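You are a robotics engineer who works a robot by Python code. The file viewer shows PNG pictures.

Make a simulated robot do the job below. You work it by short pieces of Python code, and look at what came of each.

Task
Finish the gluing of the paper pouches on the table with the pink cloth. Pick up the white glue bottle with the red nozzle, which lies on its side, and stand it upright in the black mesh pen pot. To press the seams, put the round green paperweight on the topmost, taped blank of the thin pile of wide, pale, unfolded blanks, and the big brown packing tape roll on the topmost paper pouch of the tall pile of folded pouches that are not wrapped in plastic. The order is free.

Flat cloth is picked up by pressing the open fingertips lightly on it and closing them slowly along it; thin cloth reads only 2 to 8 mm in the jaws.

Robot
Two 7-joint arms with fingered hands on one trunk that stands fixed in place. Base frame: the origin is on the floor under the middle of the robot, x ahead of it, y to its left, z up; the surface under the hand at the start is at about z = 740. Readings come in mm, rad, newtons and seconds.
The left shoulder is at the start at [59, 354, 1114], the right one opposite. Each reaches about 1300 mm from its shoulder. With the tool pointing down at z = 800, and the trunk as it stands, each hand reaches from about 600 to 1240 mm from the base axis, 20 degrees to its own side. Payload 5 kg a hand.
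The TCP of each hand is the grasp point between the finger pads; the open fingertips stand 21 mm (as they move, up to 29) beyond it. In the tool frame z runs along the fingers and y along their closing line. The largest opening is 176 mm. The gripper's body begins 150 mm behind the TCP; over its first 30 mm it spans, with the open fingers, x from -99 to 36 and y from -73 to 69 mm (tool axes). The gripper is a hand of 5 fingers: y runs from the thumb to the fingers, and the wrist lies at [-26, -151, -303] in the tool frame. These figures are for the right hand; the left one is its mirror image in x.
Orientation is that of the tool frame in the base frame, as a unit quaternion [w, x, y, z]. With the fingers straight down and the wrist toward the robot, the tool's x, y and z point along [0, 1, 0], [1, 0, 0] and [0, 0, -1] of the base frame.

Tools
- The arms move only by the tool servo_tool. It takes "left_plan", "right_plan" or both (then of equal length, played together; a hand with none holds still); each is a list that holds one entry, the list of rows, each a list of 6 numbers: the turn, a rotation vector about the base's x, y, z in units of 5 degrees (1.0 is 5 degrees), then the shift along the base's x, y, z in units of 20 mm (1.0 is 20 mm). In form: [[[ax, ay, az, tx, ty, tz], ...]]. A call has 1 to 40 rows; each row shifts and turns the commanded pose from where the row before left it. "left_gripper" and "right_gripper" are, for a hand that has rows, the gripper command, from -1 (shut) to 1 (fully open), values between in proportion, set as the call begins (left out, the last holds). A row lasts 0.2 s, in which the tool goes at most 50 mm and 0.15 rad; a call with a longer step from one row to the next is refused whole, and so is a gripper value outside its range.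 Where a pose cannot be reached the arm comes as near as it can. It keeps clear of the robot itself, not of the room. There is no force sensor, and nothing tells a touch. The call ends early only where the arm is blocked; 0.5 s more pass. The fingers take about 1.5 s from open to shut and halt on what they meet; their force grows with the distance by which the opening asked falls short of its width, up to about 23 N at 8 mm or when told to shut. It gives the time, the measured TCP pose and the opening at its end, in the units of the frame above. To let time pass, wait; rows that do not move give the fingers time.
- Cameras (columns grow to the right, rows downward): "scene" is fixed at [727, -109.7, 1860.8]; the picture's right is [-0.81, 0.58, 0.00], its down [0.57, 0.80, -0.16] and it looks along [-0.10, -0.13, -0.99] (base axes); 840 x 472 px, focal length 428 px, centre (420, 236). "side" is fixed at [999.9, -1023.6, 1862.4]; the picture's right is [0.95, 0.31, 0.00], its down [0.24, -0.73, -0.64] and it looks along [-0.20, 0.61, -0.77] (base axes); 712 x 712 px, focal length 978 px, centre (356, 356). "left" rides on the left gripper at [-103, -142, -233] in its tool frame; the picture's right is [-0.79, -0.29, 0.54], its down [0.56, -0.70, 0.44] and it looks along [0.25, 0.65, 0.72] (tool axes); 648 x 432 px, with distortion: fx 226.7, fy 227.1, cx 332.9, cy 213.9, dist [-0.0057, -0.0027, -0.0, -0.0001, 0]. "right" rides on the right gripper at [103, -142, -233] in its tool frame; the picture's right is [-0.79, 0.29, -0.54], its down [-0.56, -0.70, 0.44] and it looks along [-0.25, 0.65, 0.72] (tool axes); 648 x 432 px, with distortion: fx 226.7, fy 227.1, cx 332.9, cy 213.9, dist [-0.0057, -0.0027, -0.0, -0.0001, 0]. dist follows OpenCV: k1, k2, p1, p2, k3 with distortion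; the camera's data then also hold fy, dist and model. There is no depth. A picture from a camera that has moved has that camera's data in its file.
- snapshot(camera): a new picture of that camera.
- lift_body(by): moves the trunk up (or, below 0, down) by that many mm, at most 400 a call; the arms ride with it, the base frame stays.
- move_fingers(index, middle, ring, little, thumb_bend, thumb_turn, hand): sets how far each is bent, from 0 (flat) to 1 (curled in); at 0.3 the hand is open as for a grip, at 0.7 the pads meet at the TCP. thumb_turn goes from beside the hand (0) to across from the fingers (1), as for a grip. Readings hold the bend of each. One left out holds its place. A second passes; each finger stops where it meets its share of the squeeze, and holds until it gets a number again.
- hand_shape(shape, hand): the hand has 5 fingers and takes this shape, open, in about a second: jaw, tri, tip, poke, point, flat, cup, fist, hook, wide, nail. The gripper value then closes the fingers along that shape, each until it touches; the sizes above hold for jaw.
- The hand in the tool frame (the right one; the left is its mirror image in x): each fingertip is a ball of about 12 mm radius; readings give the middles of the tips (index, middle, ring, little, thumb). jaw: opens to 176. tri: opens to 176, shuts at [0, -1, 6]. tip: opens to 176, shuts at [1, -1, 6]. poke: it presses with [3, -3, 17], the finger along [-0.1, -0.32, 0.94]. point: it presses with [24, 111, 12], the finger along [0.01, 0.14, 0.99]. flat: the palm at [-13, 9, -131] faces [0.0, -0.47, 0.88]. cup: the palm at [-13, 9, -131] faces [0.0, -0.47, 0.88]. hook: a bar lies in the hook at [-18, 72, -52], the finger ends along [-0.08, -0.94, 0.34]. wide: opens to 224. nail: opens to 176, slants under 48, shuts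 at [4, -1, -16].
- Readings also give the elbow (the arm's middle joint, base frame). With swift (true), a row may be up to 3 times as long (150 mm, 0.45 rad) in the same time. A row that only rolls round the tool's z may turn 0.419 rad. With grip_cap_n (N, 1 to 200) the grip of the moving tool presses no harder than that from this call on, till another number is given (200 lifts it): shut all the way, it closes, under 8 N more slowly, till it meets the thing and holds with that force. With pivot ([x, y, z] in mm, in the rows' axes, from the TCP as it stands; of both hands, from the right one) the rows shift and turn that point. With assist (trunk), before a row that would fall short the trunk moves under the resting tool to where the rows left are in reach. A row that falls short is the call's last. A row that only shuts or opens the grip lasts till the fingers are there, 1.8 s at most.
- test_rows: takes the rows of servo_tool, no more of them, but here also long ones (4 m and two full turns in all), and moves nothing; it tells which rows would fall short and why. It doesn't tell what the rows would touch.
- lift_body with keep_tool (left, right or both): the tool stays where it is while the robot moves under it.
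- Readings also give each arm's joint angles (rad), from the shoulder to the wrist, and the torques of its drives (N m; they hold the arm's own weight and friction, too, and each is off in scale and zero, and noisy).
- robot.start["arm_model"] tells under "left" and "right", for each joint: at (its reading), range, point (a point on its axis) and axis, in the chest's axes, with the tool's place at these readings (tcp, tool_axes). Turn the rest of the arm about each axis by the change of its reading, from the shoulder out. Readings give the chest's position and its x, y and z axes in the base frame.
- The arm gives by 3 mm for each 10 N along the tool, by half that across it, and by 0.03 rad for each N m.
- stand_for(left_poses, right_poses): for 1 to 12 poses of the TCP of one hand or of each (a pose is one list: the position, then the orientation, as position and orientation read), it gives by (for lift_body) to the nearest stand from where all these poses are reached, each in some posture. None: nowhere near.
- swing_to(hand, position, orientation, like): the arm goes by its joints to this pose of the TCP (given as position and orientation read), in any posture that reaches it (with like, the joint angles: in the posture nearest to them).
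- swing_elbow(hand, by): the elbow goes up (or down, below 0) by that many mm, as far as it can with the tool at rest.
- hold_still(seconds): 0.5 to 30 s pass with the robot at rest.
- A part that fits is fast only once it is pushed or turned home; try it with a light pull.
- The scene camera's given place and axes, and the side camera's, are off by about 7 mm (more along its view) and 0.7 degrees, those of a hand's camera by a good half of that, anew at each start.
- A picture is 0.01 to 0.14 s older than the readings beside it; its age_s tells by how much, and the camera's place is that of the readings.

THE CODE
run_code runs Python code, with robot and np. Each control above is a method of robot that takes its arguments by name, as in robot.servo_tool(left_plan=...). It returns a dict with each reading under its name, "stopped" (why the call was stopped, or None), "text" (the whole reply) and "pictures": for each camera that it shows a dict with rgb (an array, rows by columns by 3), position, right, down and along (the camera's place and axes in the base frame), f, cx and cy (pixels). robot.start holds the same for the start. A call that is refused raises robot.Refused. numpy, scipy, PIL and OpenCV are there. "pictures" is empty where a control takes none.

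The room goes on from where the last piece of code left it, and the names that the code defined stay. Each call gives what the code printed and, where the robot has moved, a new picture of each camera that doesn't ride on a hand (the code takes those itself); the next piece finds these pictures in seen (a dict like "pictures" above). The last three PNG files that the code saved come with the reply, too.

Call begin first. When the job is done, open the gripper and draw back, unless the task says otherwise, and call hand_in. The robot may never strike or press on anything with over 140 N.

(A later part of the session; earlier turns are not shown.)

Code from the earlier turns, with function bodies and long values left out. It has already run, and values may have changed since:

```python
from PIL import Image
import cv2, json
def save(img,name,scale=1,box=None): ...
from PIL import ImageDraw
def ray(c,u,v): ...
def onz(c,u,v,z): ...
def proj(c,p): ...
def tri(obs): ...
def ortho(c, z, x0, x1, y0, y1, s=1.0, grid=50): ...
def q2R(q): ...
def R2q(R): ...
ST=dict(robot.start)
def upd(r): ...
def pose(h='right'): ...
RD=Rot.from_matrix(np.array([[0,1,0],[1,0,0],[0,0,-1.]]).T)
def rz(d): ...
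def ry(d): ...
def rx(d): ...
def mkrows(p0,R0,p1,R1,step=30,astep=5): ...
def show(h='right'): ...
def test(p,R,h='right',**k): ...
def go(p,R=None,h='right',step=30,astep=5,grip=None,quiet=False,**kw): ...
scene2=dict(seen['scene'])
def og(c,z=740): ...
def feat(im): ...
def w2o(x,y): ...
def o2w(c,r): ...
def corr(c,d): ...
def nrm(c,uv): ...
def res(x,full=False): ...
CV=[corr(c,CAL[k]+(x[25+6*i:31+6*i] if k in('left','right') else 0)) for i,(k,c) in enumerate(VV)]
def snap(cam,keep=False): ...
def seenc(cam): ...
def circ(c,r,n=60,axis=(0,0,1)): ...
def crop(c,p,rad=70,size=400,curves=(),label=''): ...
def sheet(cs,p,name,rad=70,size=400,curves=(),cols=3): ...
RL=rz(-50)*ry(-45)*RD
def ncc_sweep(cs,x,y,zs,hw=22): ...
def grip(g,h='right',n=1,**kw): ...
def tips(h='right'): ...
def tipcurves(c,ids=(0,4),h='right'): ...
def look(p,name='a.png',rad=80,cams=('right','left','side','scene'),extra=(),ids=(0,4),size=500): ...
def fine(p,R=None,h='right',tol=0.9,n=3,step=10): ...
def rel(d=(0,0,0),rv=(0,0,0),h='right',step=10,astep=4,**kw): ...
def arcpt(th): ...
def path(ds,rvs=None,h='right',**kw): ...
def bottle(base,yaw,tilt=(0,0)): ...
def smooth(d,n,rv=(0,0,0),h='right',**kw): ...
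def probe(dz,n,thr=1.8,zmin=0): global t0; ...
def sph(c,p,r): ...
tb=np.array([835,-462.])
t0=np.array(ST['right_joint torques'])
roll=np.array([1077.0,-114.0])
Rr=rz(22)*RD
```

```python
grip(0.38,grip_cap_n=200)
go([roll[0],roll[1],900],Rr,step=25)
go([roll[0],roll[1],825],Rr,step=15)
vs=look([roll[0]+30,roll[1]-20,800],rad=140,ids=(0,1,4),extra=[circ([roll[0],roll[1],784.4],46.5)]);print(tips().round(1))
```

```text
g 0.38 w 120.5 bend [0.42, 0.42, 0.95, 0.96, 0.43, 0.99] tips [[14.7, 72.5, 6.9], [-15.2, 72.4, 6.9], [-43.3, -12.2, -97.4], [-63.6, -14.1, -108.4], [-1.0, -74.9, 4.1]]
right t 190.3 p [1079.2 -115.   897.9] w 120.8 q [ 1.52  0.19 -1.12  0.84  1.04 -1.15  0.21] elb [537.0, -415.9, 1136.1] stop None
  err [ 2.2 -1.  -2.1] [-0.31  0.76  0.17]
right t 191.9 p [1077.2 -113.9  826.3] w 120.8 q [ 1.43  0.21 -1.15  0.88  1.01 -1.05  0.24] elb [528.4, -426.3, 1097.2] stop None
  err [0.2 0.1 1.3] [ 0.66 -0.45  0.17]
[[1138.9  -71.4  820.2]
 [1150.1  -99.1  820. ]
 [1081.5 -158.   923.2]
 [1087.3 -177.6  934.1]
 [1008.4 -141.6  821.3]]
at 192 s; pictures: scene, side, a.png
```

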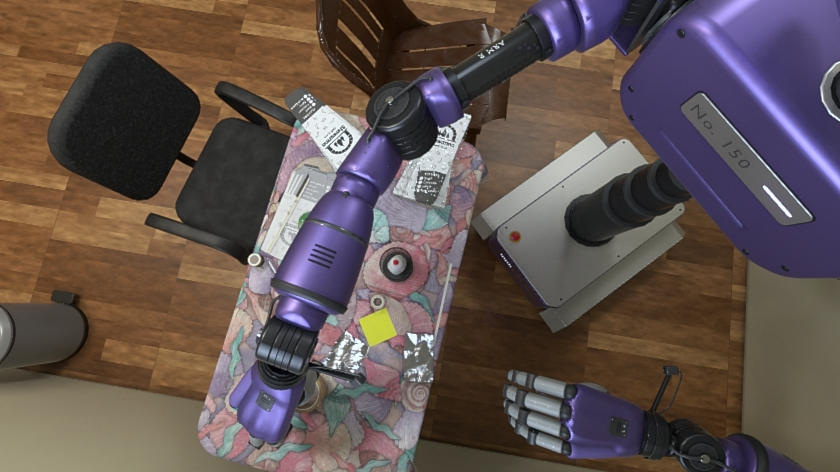

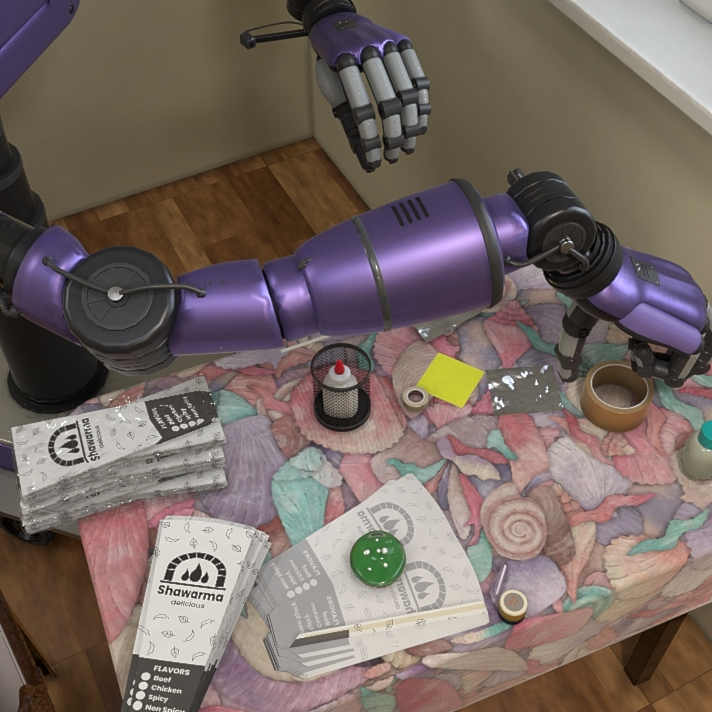

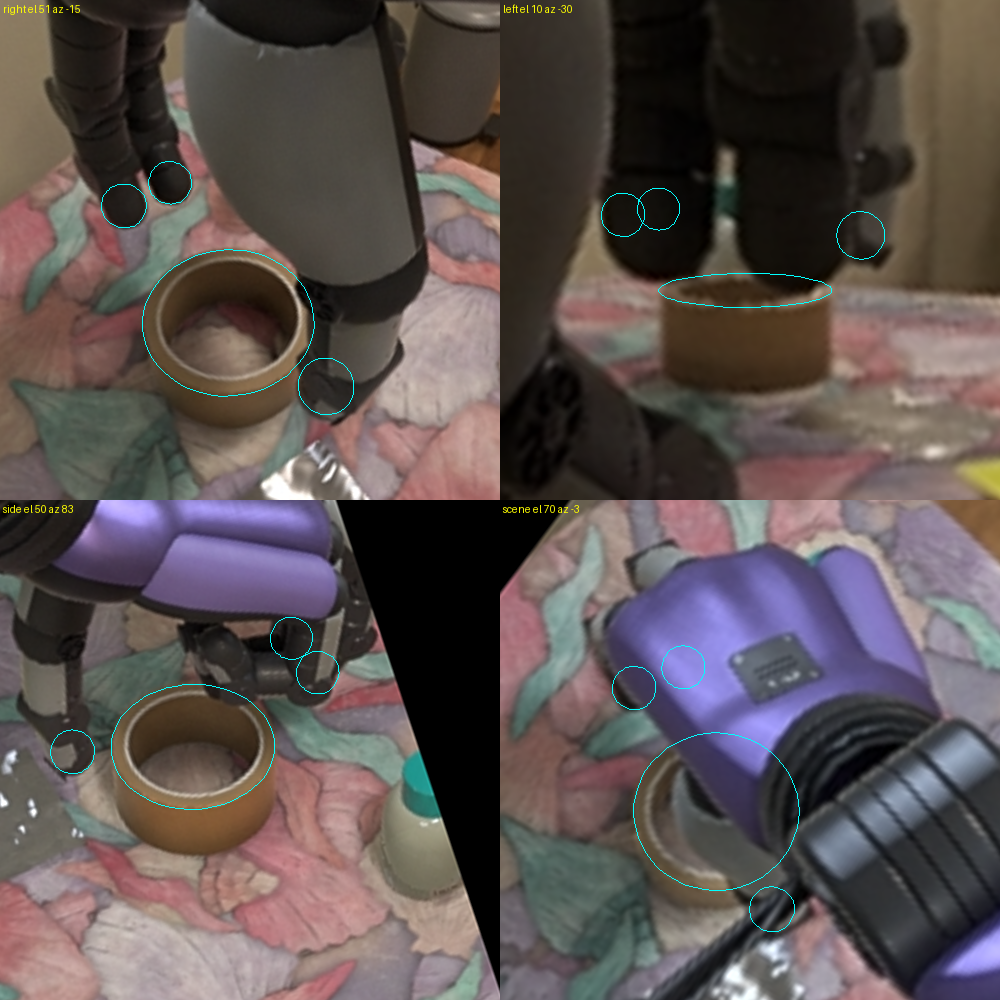

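```python
p=pose()[0]
rel([0,0,774-p[2]],step=7);print(ST['right_joint torques'])
grip(0.16,n=2)
grip(-1,grip_cap_n=14)
upd(robot.hold_still(seconds=0.8));print(ST['right_width'],ST['right_fingertips'],ST['right_joint torques'])
c0=snap('right');l0=snap('side');pa=pose()[0]
rel([0,0,12],step=3)
upd(robot.hold_still(seconds=1.5));print(ST['right_width'],ST['right_fingertips'],ST['right_joint torques'])
c1=snap('right');l1=snap('side');pb=pose()[0]
S=Image.new('RGB',(1100,1100))
for i,(c,p) in enumerate([(c0,pa),(c1,pb),(l0,pa),(l1,pa)]):
    S.paste(crop(c,p,95,550,[circ([roll[0],roll[1],784.4+12*(i%2)],46.5)])[0],((i%2)*550,(i//2)*550))
S.save('a.png');print(pa,pb)
```

```text
right t 194.5 p [1074.4 -112.5  773.4] w 120.8 q [ 1.39  0.21 -1.18  0.87  1.   -0.98  0.24] elb [524.7, -424.0, 1073.4] stop None
[91.17, 0.3, 26.88, 13.86, -0.9, 5.36, 0.37]
g 0.16 w 101.5 bend [0.47, 0.47, 0.95, 0.96, 0.47, 1.0] tips [[16.2, 62.2, 6.6], [-15.6, 63.0, 7.6], [-43.9, -13.3, -96.5], [-63.6, -14.1, -108.4], [-0.8, -64.8, 5.1]]
g -1 w 85.0 bend [0.51, 0.5, 1.0, 1.0, 0.51, 1.0] tips [[15.0, 53.7, 6.7], [-14.7, 56.1, 6.1], [-43.4, -10.8, -112.2], [-64.3, -9.9, -122.7], [0.4, -56.1, 5.0]]
85.0 [[15.0, 53.7, 6.7], [-14.7, 56.1, 6.1], [-44.0, -6.4, -114.4], [-64.9, -9.3, -124.1], [0.5, -56.0, 4.3]] [92.44, 1.65, 26.99, 14.1, -0.87, 5.4, 0.33]
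right t 199.5 p [1073.7 -115.   787.1] w 84.7 q [ 1.4   0.22 -1.18  0.88  1.   -1.    0.25] elb [524.1, -430.0, 1077.9] stop None
83.8 [[15.6, 54.2, 7.0], [-14.9, 56.2, 5.8], [-44.0, -6.4, -114.4], [-64.9, -9.3, -124.1], [0.2, -56.6, 4.9]] [91.99, 1.57, 26.94, 14.07, -0.91, 5.46, 0.34]
[1073.9 -112.7  773.4] [1073.8 -112.8  786.7]
at 201 s; pictures: scene, side, a.png
```

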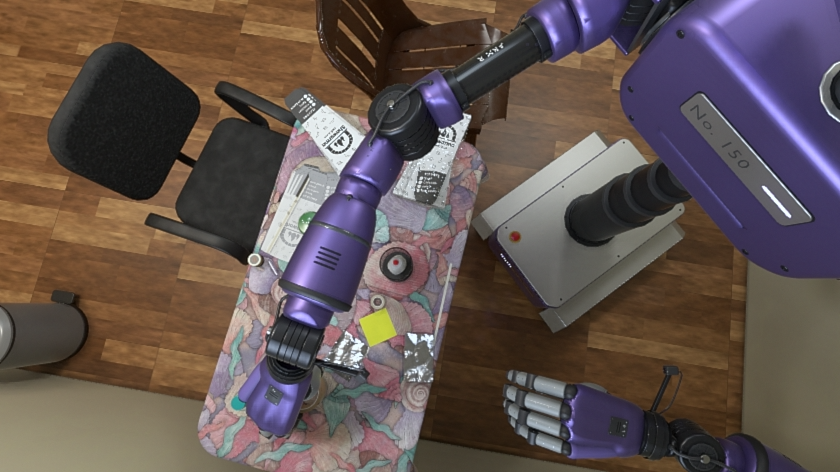

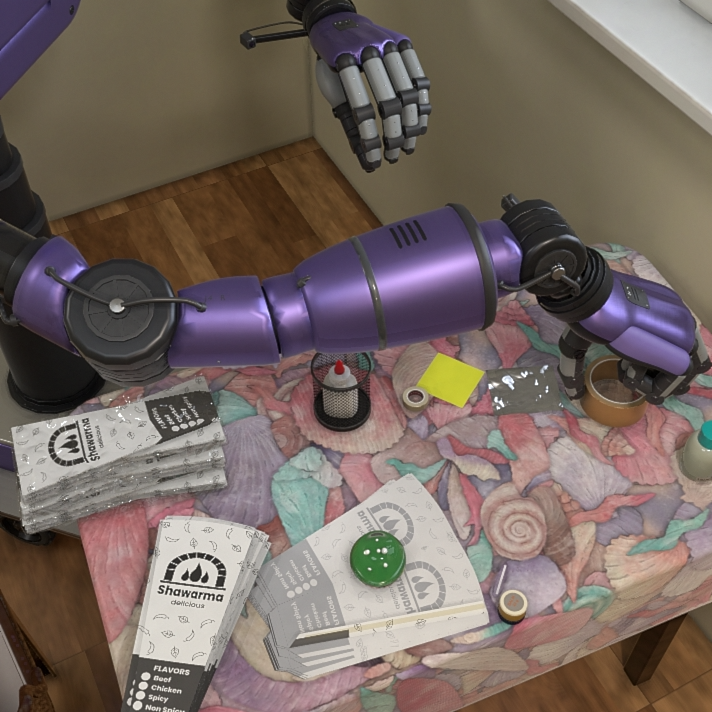

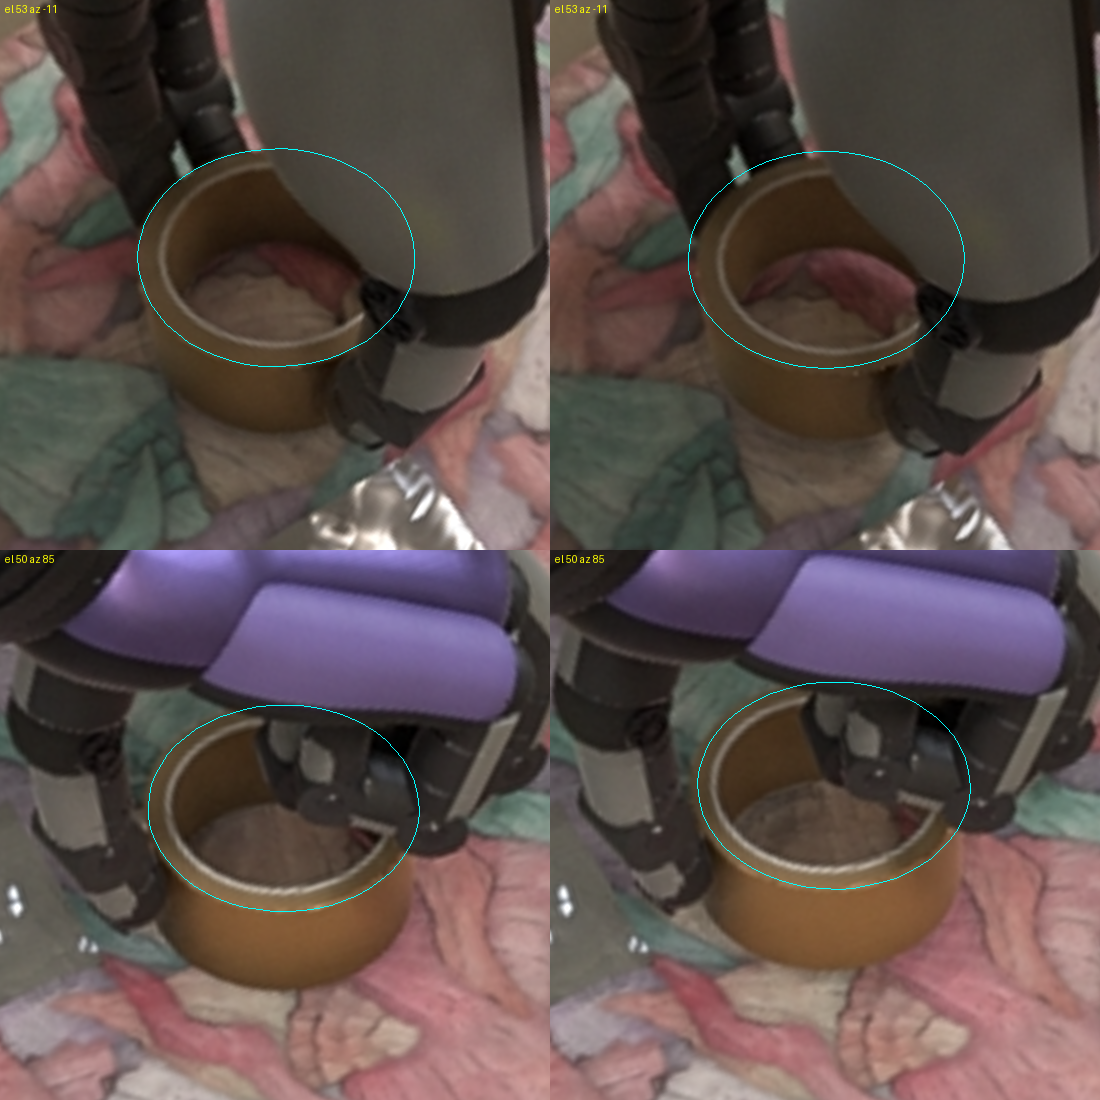

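```python
smooth([-20,0,135],13)
tr=np.array([650.,-563.])
def mark(c,z,x0,x1,y0,y1,s,circs):
    im=ortho(c,z,x0,x1,y0,y1,s,25);d=ImageDraw.Draw(im)
    for (x,y,r) in circs:
        u,v=(y1-y)*s,(x1-x)*s;d.ellipse([u-r*s,v-r*s,u+r*s,v+r*s],outline=(255,0,0))
    return im
a=mark(snap('side'),831,560,740,-770,-440,3,[(tr[0],tr[1],46.5)]);b=mark(snap('scene'),831,560,740,-770,-440,3,[(tr[0],tr[1],46.5)])
S=Image.new('RGB',(990,1080));S.paste(a,(0,0));S.paste(b,(0,540));S.save('a.png')
```

```text
right t 204.1 p [1056.5 -113.8  921.8] w 84.2 q [ 1.52  0.26 -1.13  1.    1.04 -1.18  0.3 ] elb [532.7, -451.0, 1134.7] stop None
at 204 s; pictures: scene, side, a.png
```

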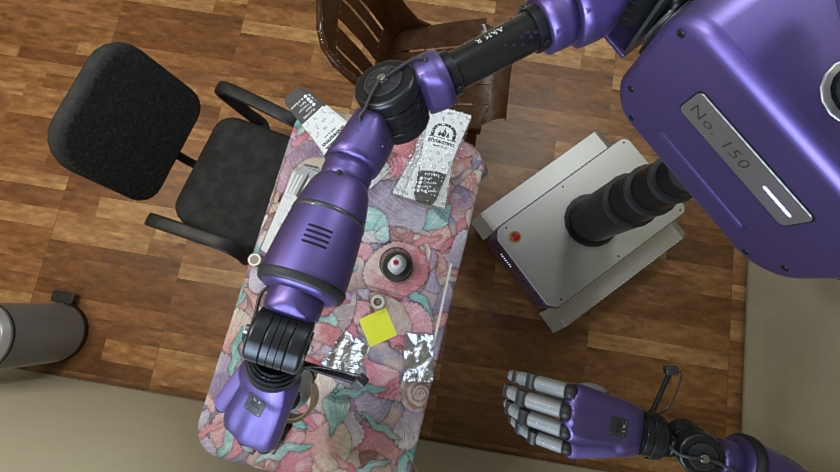

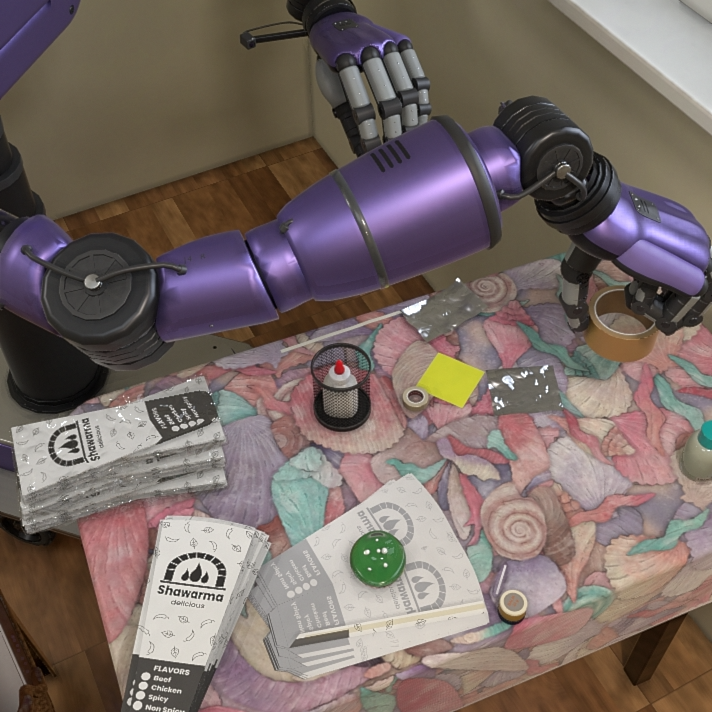

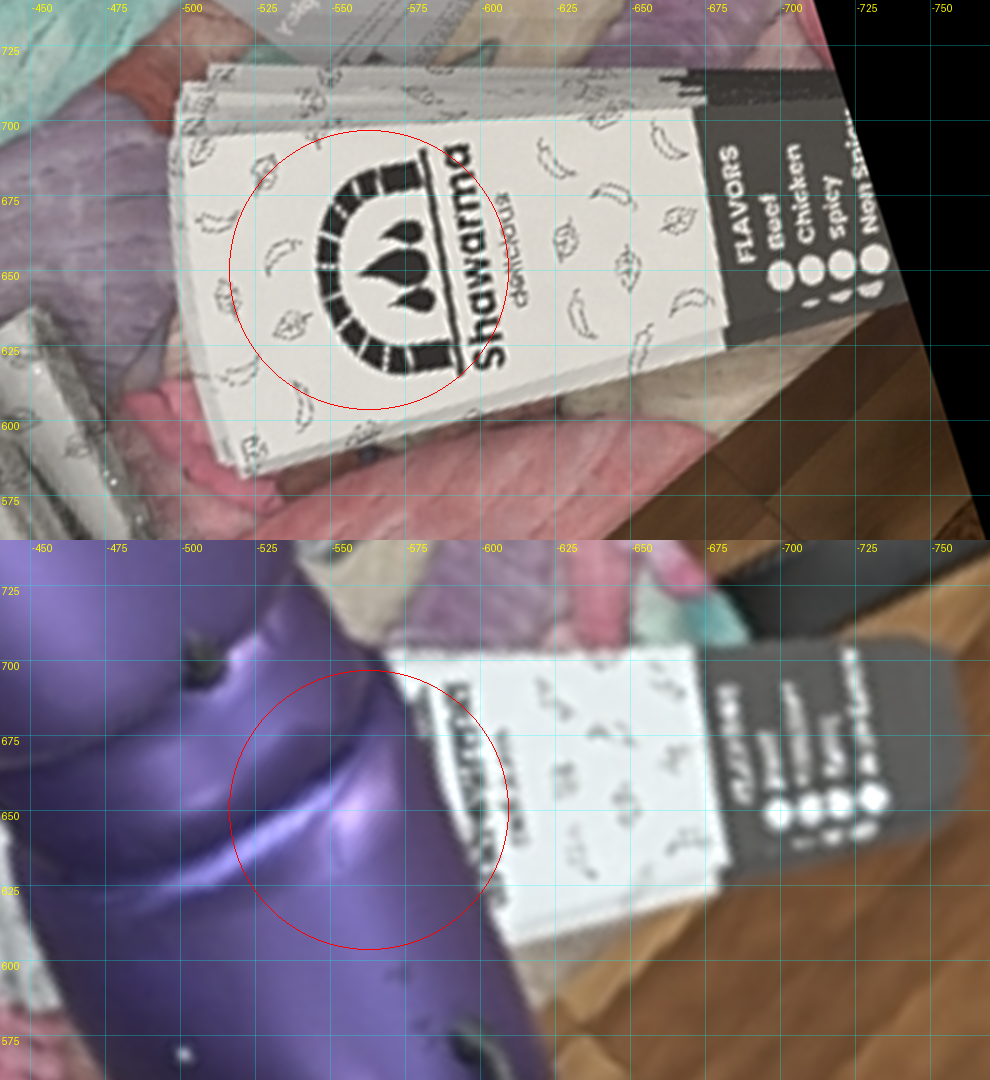

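```python
p=pose()[0]
smooth([tr[0]-3-p[0],tr[1]+1-p[1],8],36)
p,R=pose();print(ST['right_width'],np.degrees((R*Rr.inv()).as_rotvec()).round(2))
smooth([0,0,888-p[2]],7)
p=pose()[0]
vs=look([tr[0],tr[1],855],rad=100,ids=(0,1,4),extra=[circ([tr[0],tr[1],831],46.5),circ([tr[0],tr[1],p[2]+11],46.5)]);print(p,ST['right_width'])
```

```text
right t 211.6 p [ 644.9 -560.9  929.5] w 84.1 q [ 1.12  1.56 -0.93  2.11  1.49 -0.99  0.2 ] elb [81.7, -851.4, 1197.2] stop None
84.1 [ 0.51 -0.48  0.02]
right t 213.3 p [ 644.2 -562.4  887.8] w 84.1 q [ 1.06  1.57 -0.97  2.11  1.44 -0.92  0.21] elb [82.0, -853.3, 1194.8] stop None
[ 644.2 -562.4  887.8] 84.1
at 214 s; pictures: scene, side, a.png
```

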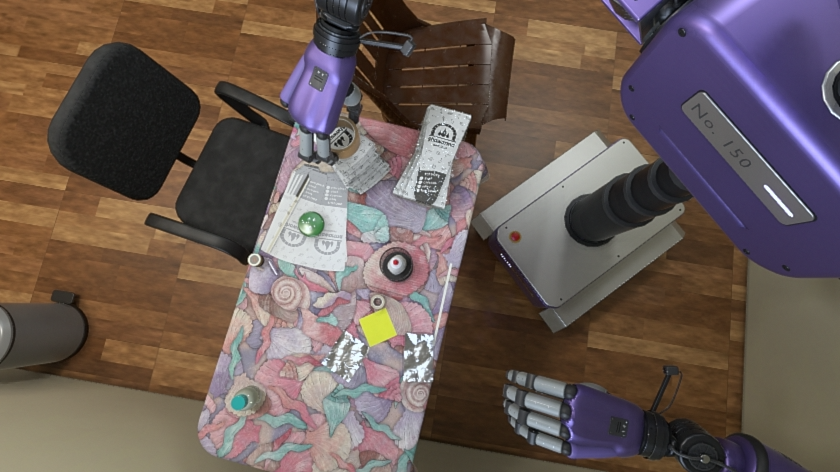

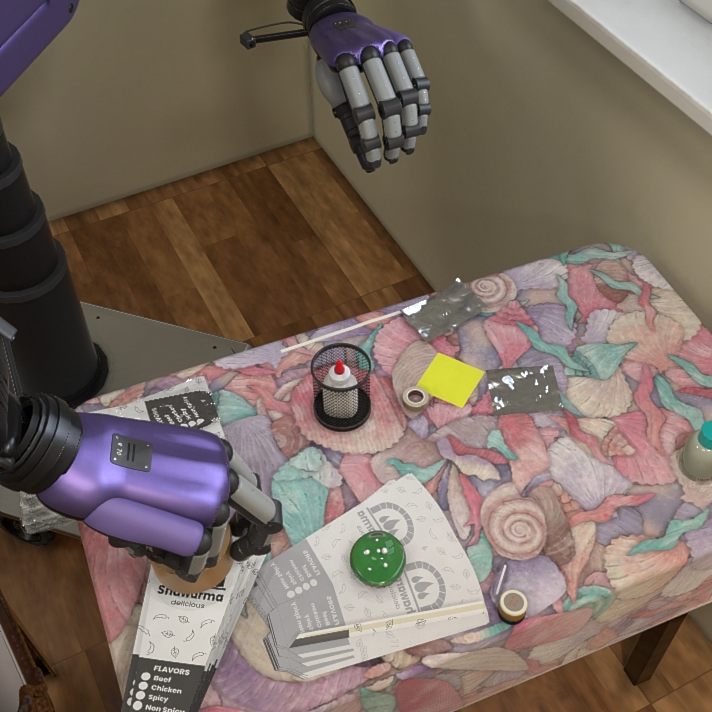

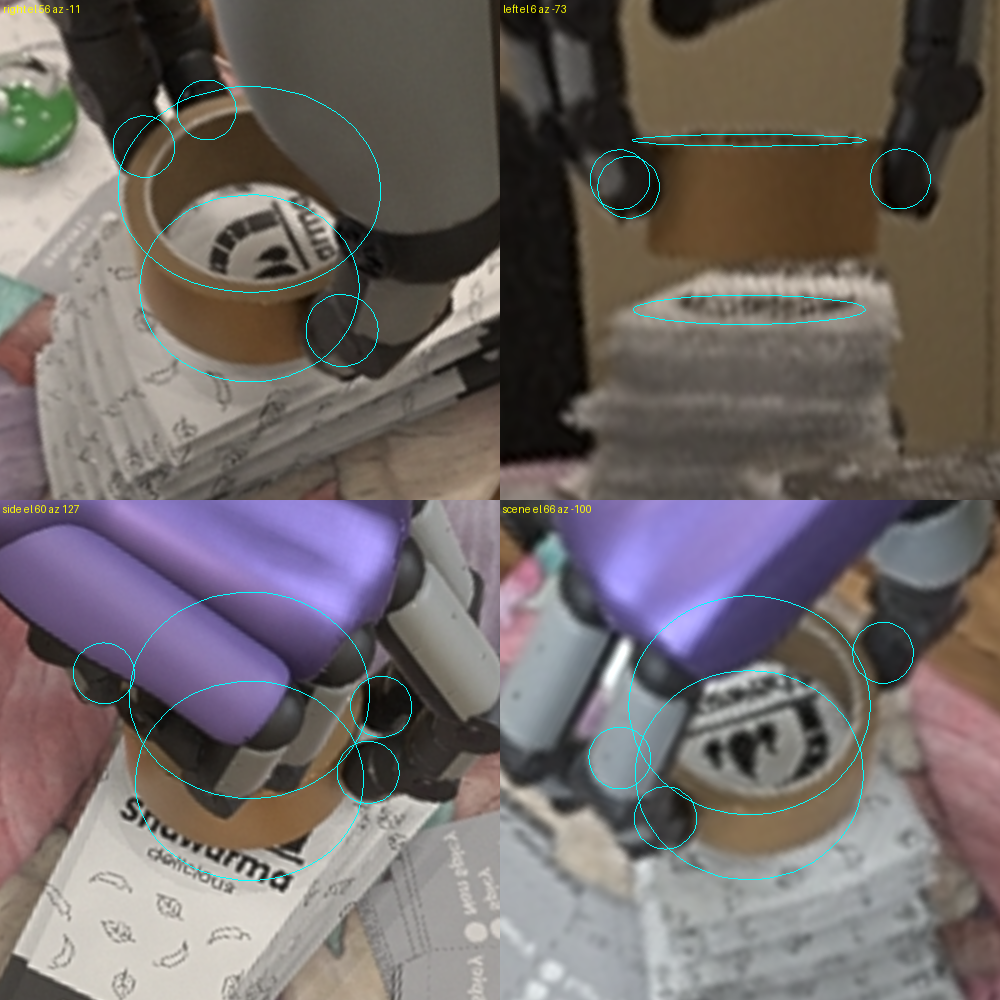

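```python
rel([4.2,0,-8],step=4);rel([0,0,-10],step=3);upd(robot.hold_still(seconds=0.5))
t0=np.array(ST['right_joint torques']);print(t0)
for i in range(7):
    rel([0,0,-1.5],step=1);upd(robot.hold_still(seconds=0.5))
    d=np.array(ST['right_joint torques'])-t0;print('   dT',d.round(2))
    if d[0]+d[2]<-3.2 or pose()[0][2]<861:break
p=pose()[0]
vs=look([tr[0],tr[1],845],rad=80,ids=(0,1,4),extra=[circ([tr[0],tr[1],831],46.5)])
```

```text
right t 214.7 p [ 649.8 -559.9  878.9] w 84.1 q [ 1.05  1.55 -0.97  2.1   1.43 -0.91  0.21] elb [84.7, -853.2, 1189.3] stop None
right t 215.9 p [ 648.6 -561.3  869.5] w 84.1 q [ 1.04  1.55 -0.98  2.1   1.41 -0.89  0.21] elb [85.7, -854.1, 1190.9] stop None
[39.42 30.78 37.65  1.52 -0.72  5.45  0.34]
right t 217.1 p [ 650.  -561.9  868.5] w 84.1 q [ 1.04  1.55 -0.98  2.1   1.41 -0.89  0.21] elb [85.7, -854.1, 1190.9] stop None
   dT [ 0.27 -0.51 -0.07 -0.62  0.05  0.01 -0.04]
right t 218.2 p [ 649.9 -562.7  867.2] w 83.7 q [ 1.03  1.55 -0.98  2.1   1.41 -0.88  0.21] elb [88.0, -853.2, 1189.6] stop None
   dT [-0.97 -0.18 -0.57 -0.49  0.1   0.    0.01]
right t 219.3 p [ 649.  -562.4  865.8] w 83.8 q [ 1.03  1.55 -0.98  2.1   1.41 -0.88  0.21] elb [88.0, -853.2, 1189.6] stop None
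   dT [-0.72  0.06 -1.1  -0.65  0.05 -0.05  0.03]
right t 220.8 p [ 649.9 -563.   863.4] w 84.0 q [ 1.03  1.55 -0.98  2.1   1.41 -0.88  0.21] elb [88.0, -853.2, 1189.6] stop None
   dT [-0.39  0.38 -0.87 -1.15  0.21 -0.2  -0.01]
right t 222.0 p [ 650.3 -563.3  863.7] w 84.3 q [ 1.03  1.55 -0.98  2.1   1.41 -0.88  0.21] elb [88.0, -853.2, 1189.6] stop None
   dT [-3.33 -0.58 -3.43  0.04  0.04 -0.59 -0.12]
at 223 s; pictures: scene, side, a.png
```

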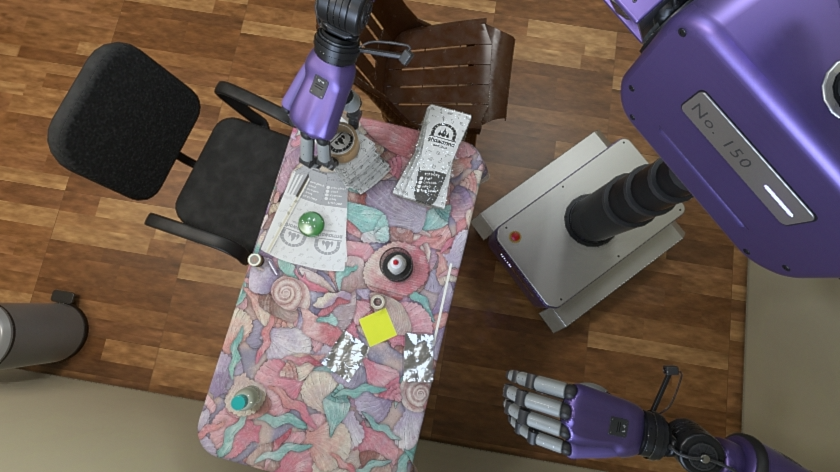

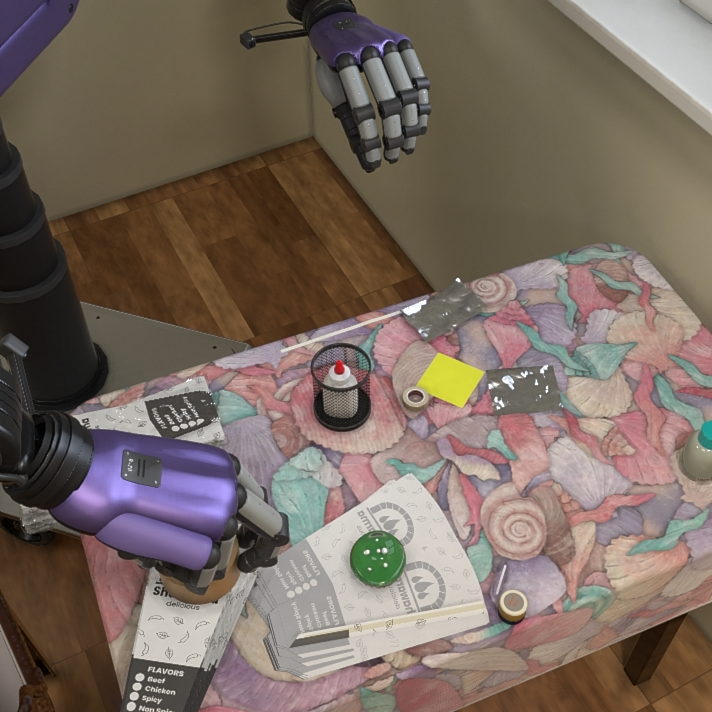

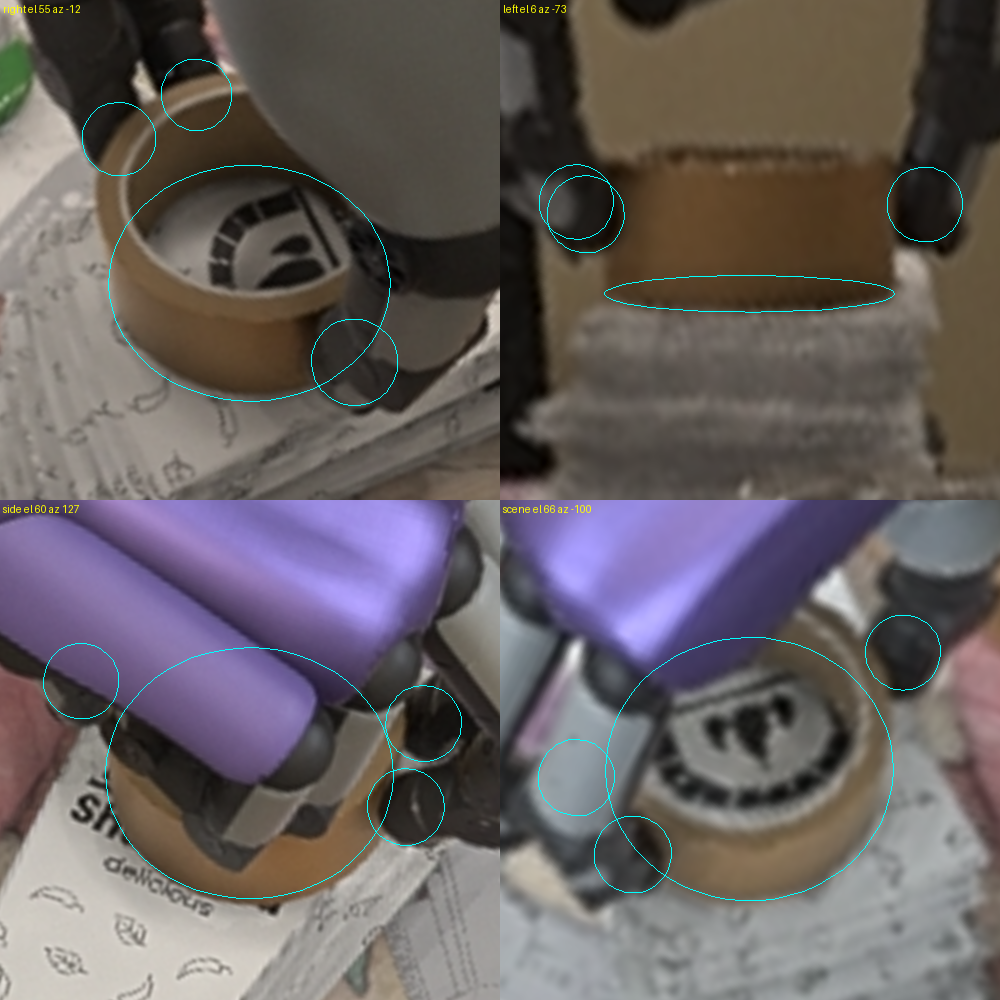

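```python
rel([0,0,1.2],step=1)
grip(0.04,n=3);grip(0.18,n=2);grip(0.38,n=2)
rel([0,0,50],step=8);rel([0,0,110],step=22)
vs=look([tr[0],tr[1],850],rad=130,ids=(),extra=[])
```

```text
right t 223.9 p [ 649.6 -561.5  864.5] w 84.3 q [ 1.03  1.55 -0.98  2.1   1.4  -0.88  0.22] elb [88.0, -853.2, 1189.6] stop None
g 0.04 w 91.7 bend [0.49, 0.49, 0.96, 0.97, 0.49, 1.0] tips [[15.3, 58.7, 7.1], [-15.6, 58.1, 7.0], [-42.7, -12.1, -99.8], [-64.0, -13.8, -111.4], [-0.2, -60.0, 5.3]]
g 0.18 w 101.1 bend [0.47, 0.47, 0.95, 0.96, 0.48, 1.0] tips [[15.8, 64.5, 7.2], [-15.6, 63.4, 6.0], [-43.2, -11.4, -96.6], [-63.2, -14.1, -108.6], [0.4, -65.0, 4.8]]
g 0.38 w 119.3 bend [0.42, 0.43, 0.95, 0.96, 0.44, 0.99] tips [[15.5, 72.7, 6.7], [-15.0, 72.7, 5.8], [-43.2, -11.4, -96.6], [-63.2, -14.1, -108.6], [0.1, -73.9, 4.8]]
right t 229.1 p [ 649.2 -562.   912.4] w 119.3 q [ 1.08  1.55 -0.92  2.1   1.47 -0.97  0.2 ] elb [87.7, -853.1, 1195.7] stop None
right t 230.5 p [ 649.3 -562.6 1021. ] w 119.4 q [ 1.19  1.51 -0.79  2.07  1.57 -1.2   0.19] elb [104.1, -854.2, 1195.9] stop None
at 231 s; pictures: scene, side, a.png
```

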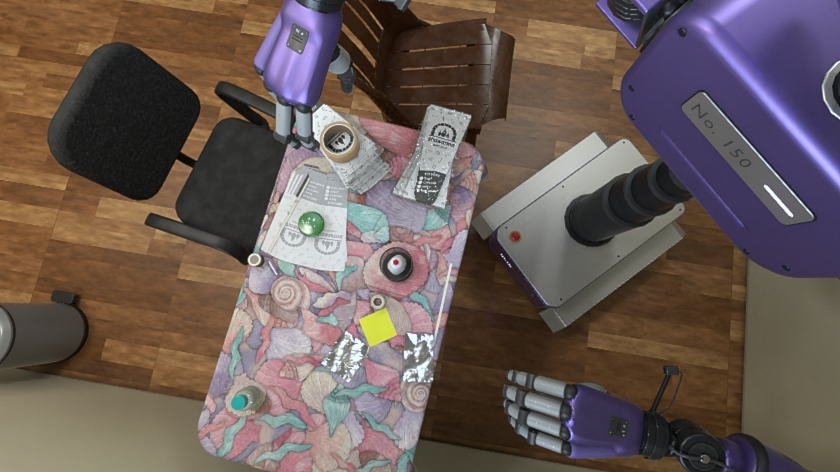

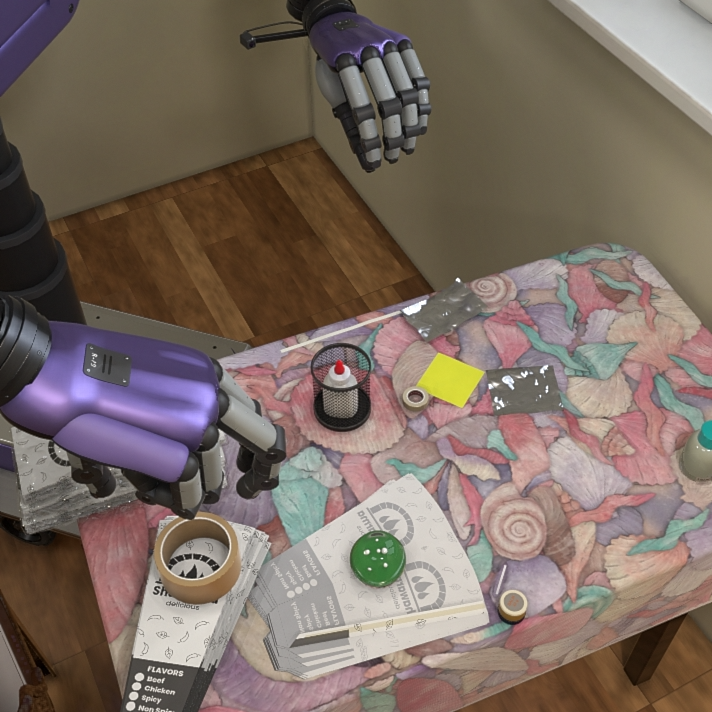

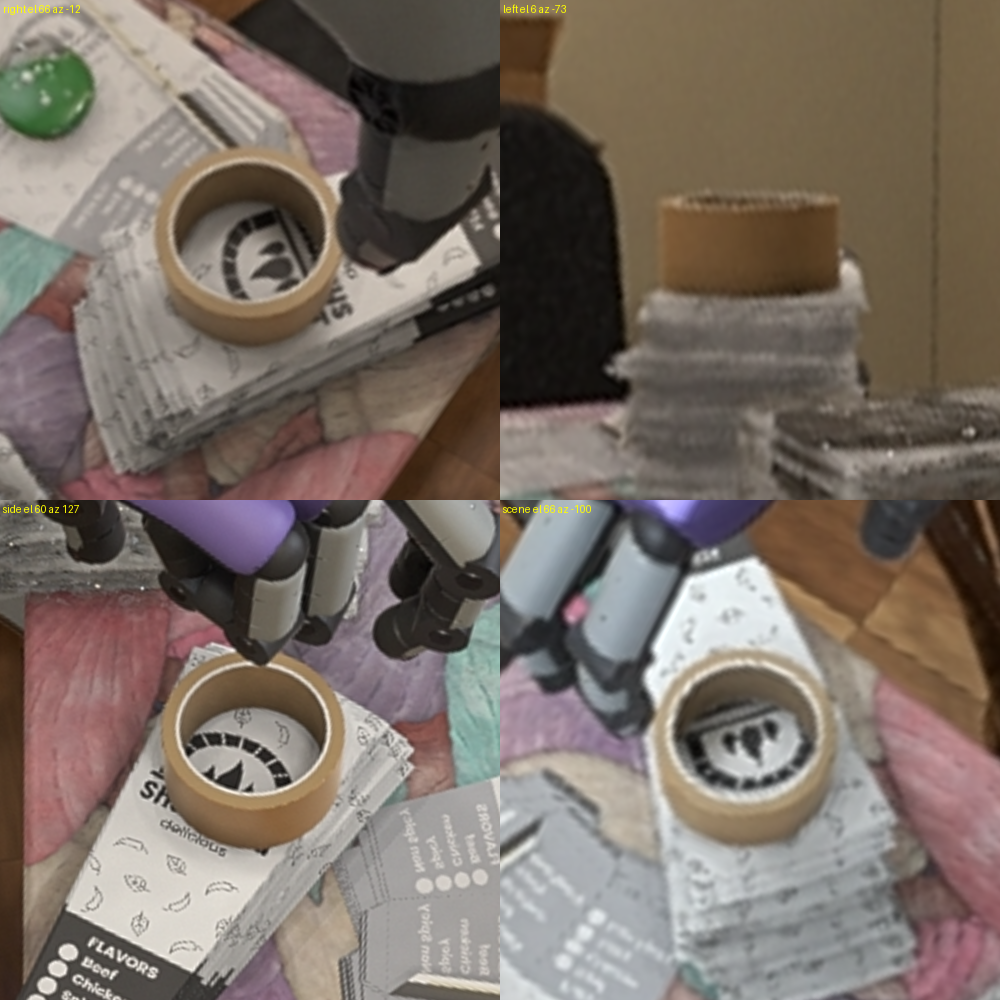

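```python
go([640,-680,1090],rz(5)*RD)
upd(robot.hand_shape(shape='jaw',hand='right'));grip(1,grip_cap_n=200)
go([630,200,980],RL,'left',grip=1)
upd(robot.hold_still(seconds=5))
sc=snap('scene');sd=snap('side')
box=(180,70,520,472)
A=Image.fromarray(scene2['rgb']).crop(box);B=Image.fromarray(sc['rgb']).crop(box)
D=Image.fromarray(np.clip(np.abs(np.array(A,float)-np.array(B,float))*2.5,0,255).astype(np.uint8))
S=Image.new('RGB',(1020,402))
for i,im in enumerate((A,B,D)):S.paste(im,(340*i,0))
S.resize((1734,683),Image.BICUBIC).save('a.png')
save(sd['rgb'],'b.png',2.2,(0,300,560,712))
```

```text
right t 232.4 p [ 640.5 -677.4 1091.8] w 119.4 q [ 1.24  1.58 -0.71  1.95  1.56 -1.34  0.3 ] elb [71.1, -852.8, 1216.4] stop None
  err [0.5 2.6 1.8] [ 0.41 -0.06  0.27]
g 1 w 170.2 bend [0.3, 0.3, 0.3, 0.3, 0.32, 0.97] tips [[11.7, 100.6, 5.6], [-18.4, 99.5, 7.1], [-47.9, 100.9, 0.7], [-74.3, 97.5, -33.3], [1.1, -100.9, 4.4]]
left t 235.0 p [626.3 200.9 982.4] w 169.4 q [ 1.19  1.39 -1.34  2.42  0.03 -0.17  1.32] elb [163.4, 839.8, 1146.9] stop None
  err [-3.7  0.9  2.4] [ 0.09 -0.09  0.06]
at 241 s; pictures: scene, side, a.png, b.png
```

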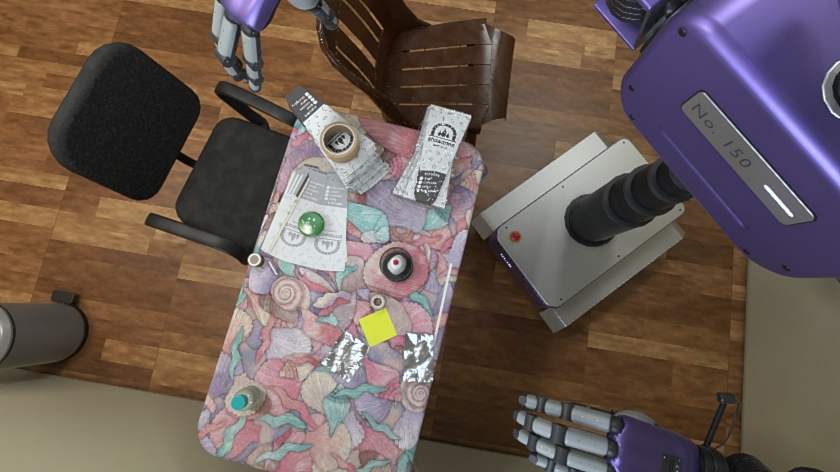

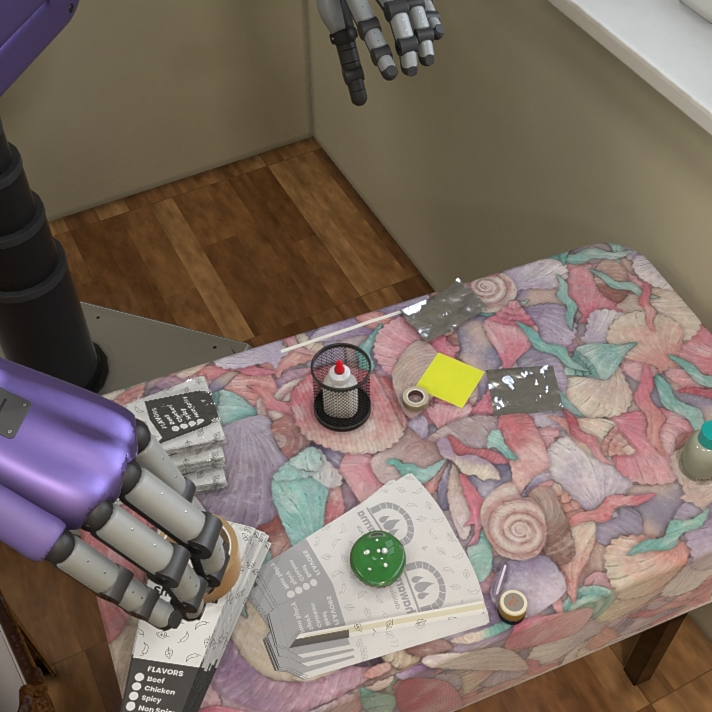

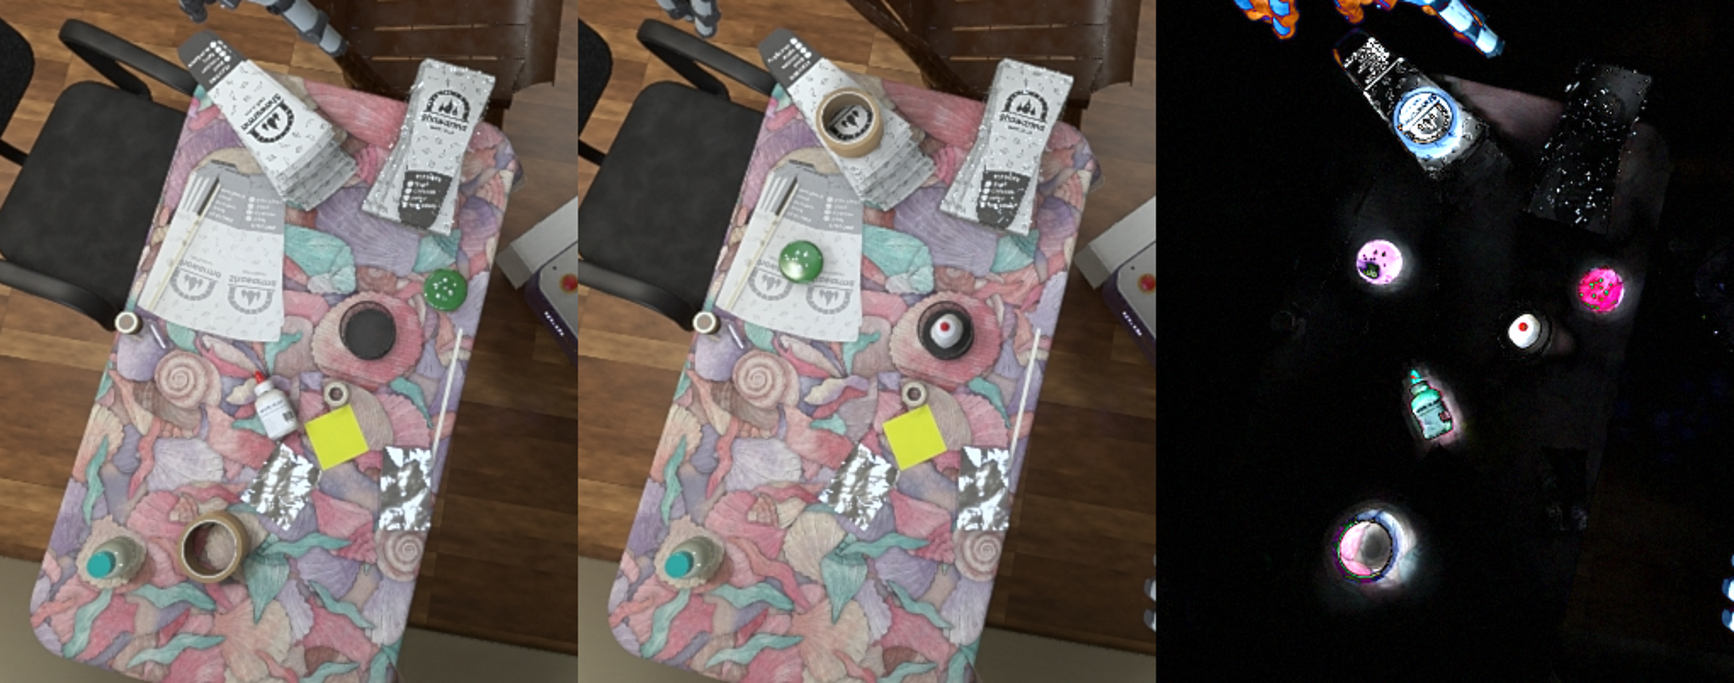

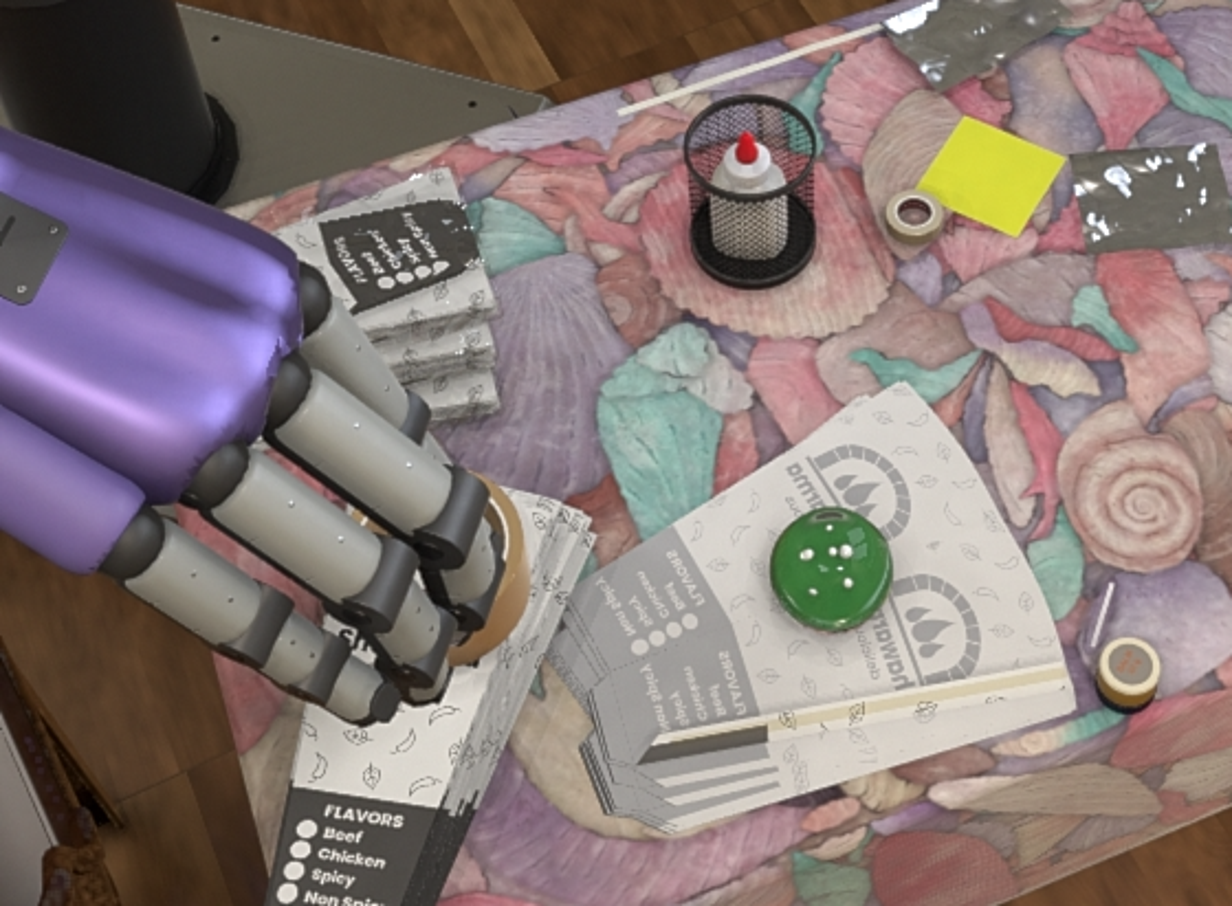

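```python
go([700,-800,1120],rz(5)*RD)
s1=snap('side');upd(robot.hold_still(seconds=10));s2=snap('side');sc=snap('scene')
def og2(c): return np.array(ortho(c,831,560,740,-770,-440,3,0))
a,b,c_=og2(CV[2]),og2(s1),og2(s2)
for (x,y) in[(662,-645),(668,-705),(660,-620)]:
    u,v=int((-440-y)*3),int((740-x)*3);T=a[v-60:v+60,u-45:u+45]
    for im in(b,c_):
        m=cv2.matchTemplate(im[v-110:v+110,u-95:u+95],T,cv2.TM_CCOEFF_NORMED);_,mx,_,(i,j)=cv2.minMaxLoc(m)
        print((x,y),'dx %.1f dy %.1f'%(-(j-50)/3,-(i-50)/3),round(mx,2))
print('change in 10 s',np.abs(cv2.GaussianBlur(b.astype(float)-c_,(0,0),2)).max())
S=Image.new('RGB',(990,1080));S.paste(mark(CV[2],831,560,740,-770,-440,3,[(tr[0],tr[1],46.5)]),(0,0));S.paste(mark(s2,831,560,740,-770,-440,3,[(tr[0],tr[1],46.5)]),(0,540));S.save('a.png')
```

```text
right t 244.7 p [ 700.6 -802.3 1119.3] w 170.2 q [ 1.35  1.45 -0.74  1.59  1.52 -1.44  0.02] elb [131.7, -846.6, 1197.9] stop None
  err [ 0.6 -2.3 -0.7] [-0.24 -0.09 -0.22]
(662, -645) dx -16.7 dy 2.7 0.16
(662, -645) dx -16.7 dy 2.3 0.16
(668, -705) dx -4.7 dy -13.0 0.36
(668, -705) dx -4.7 dy -13.0 0.37
(660, -620) dx 1.7 dy 4.7 0.36
(660, -620) dx 1.7 dy 4.7 0.36
change in 10 s 45.18979116517598
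at 255 s; pictures: scene, side, a.png
```

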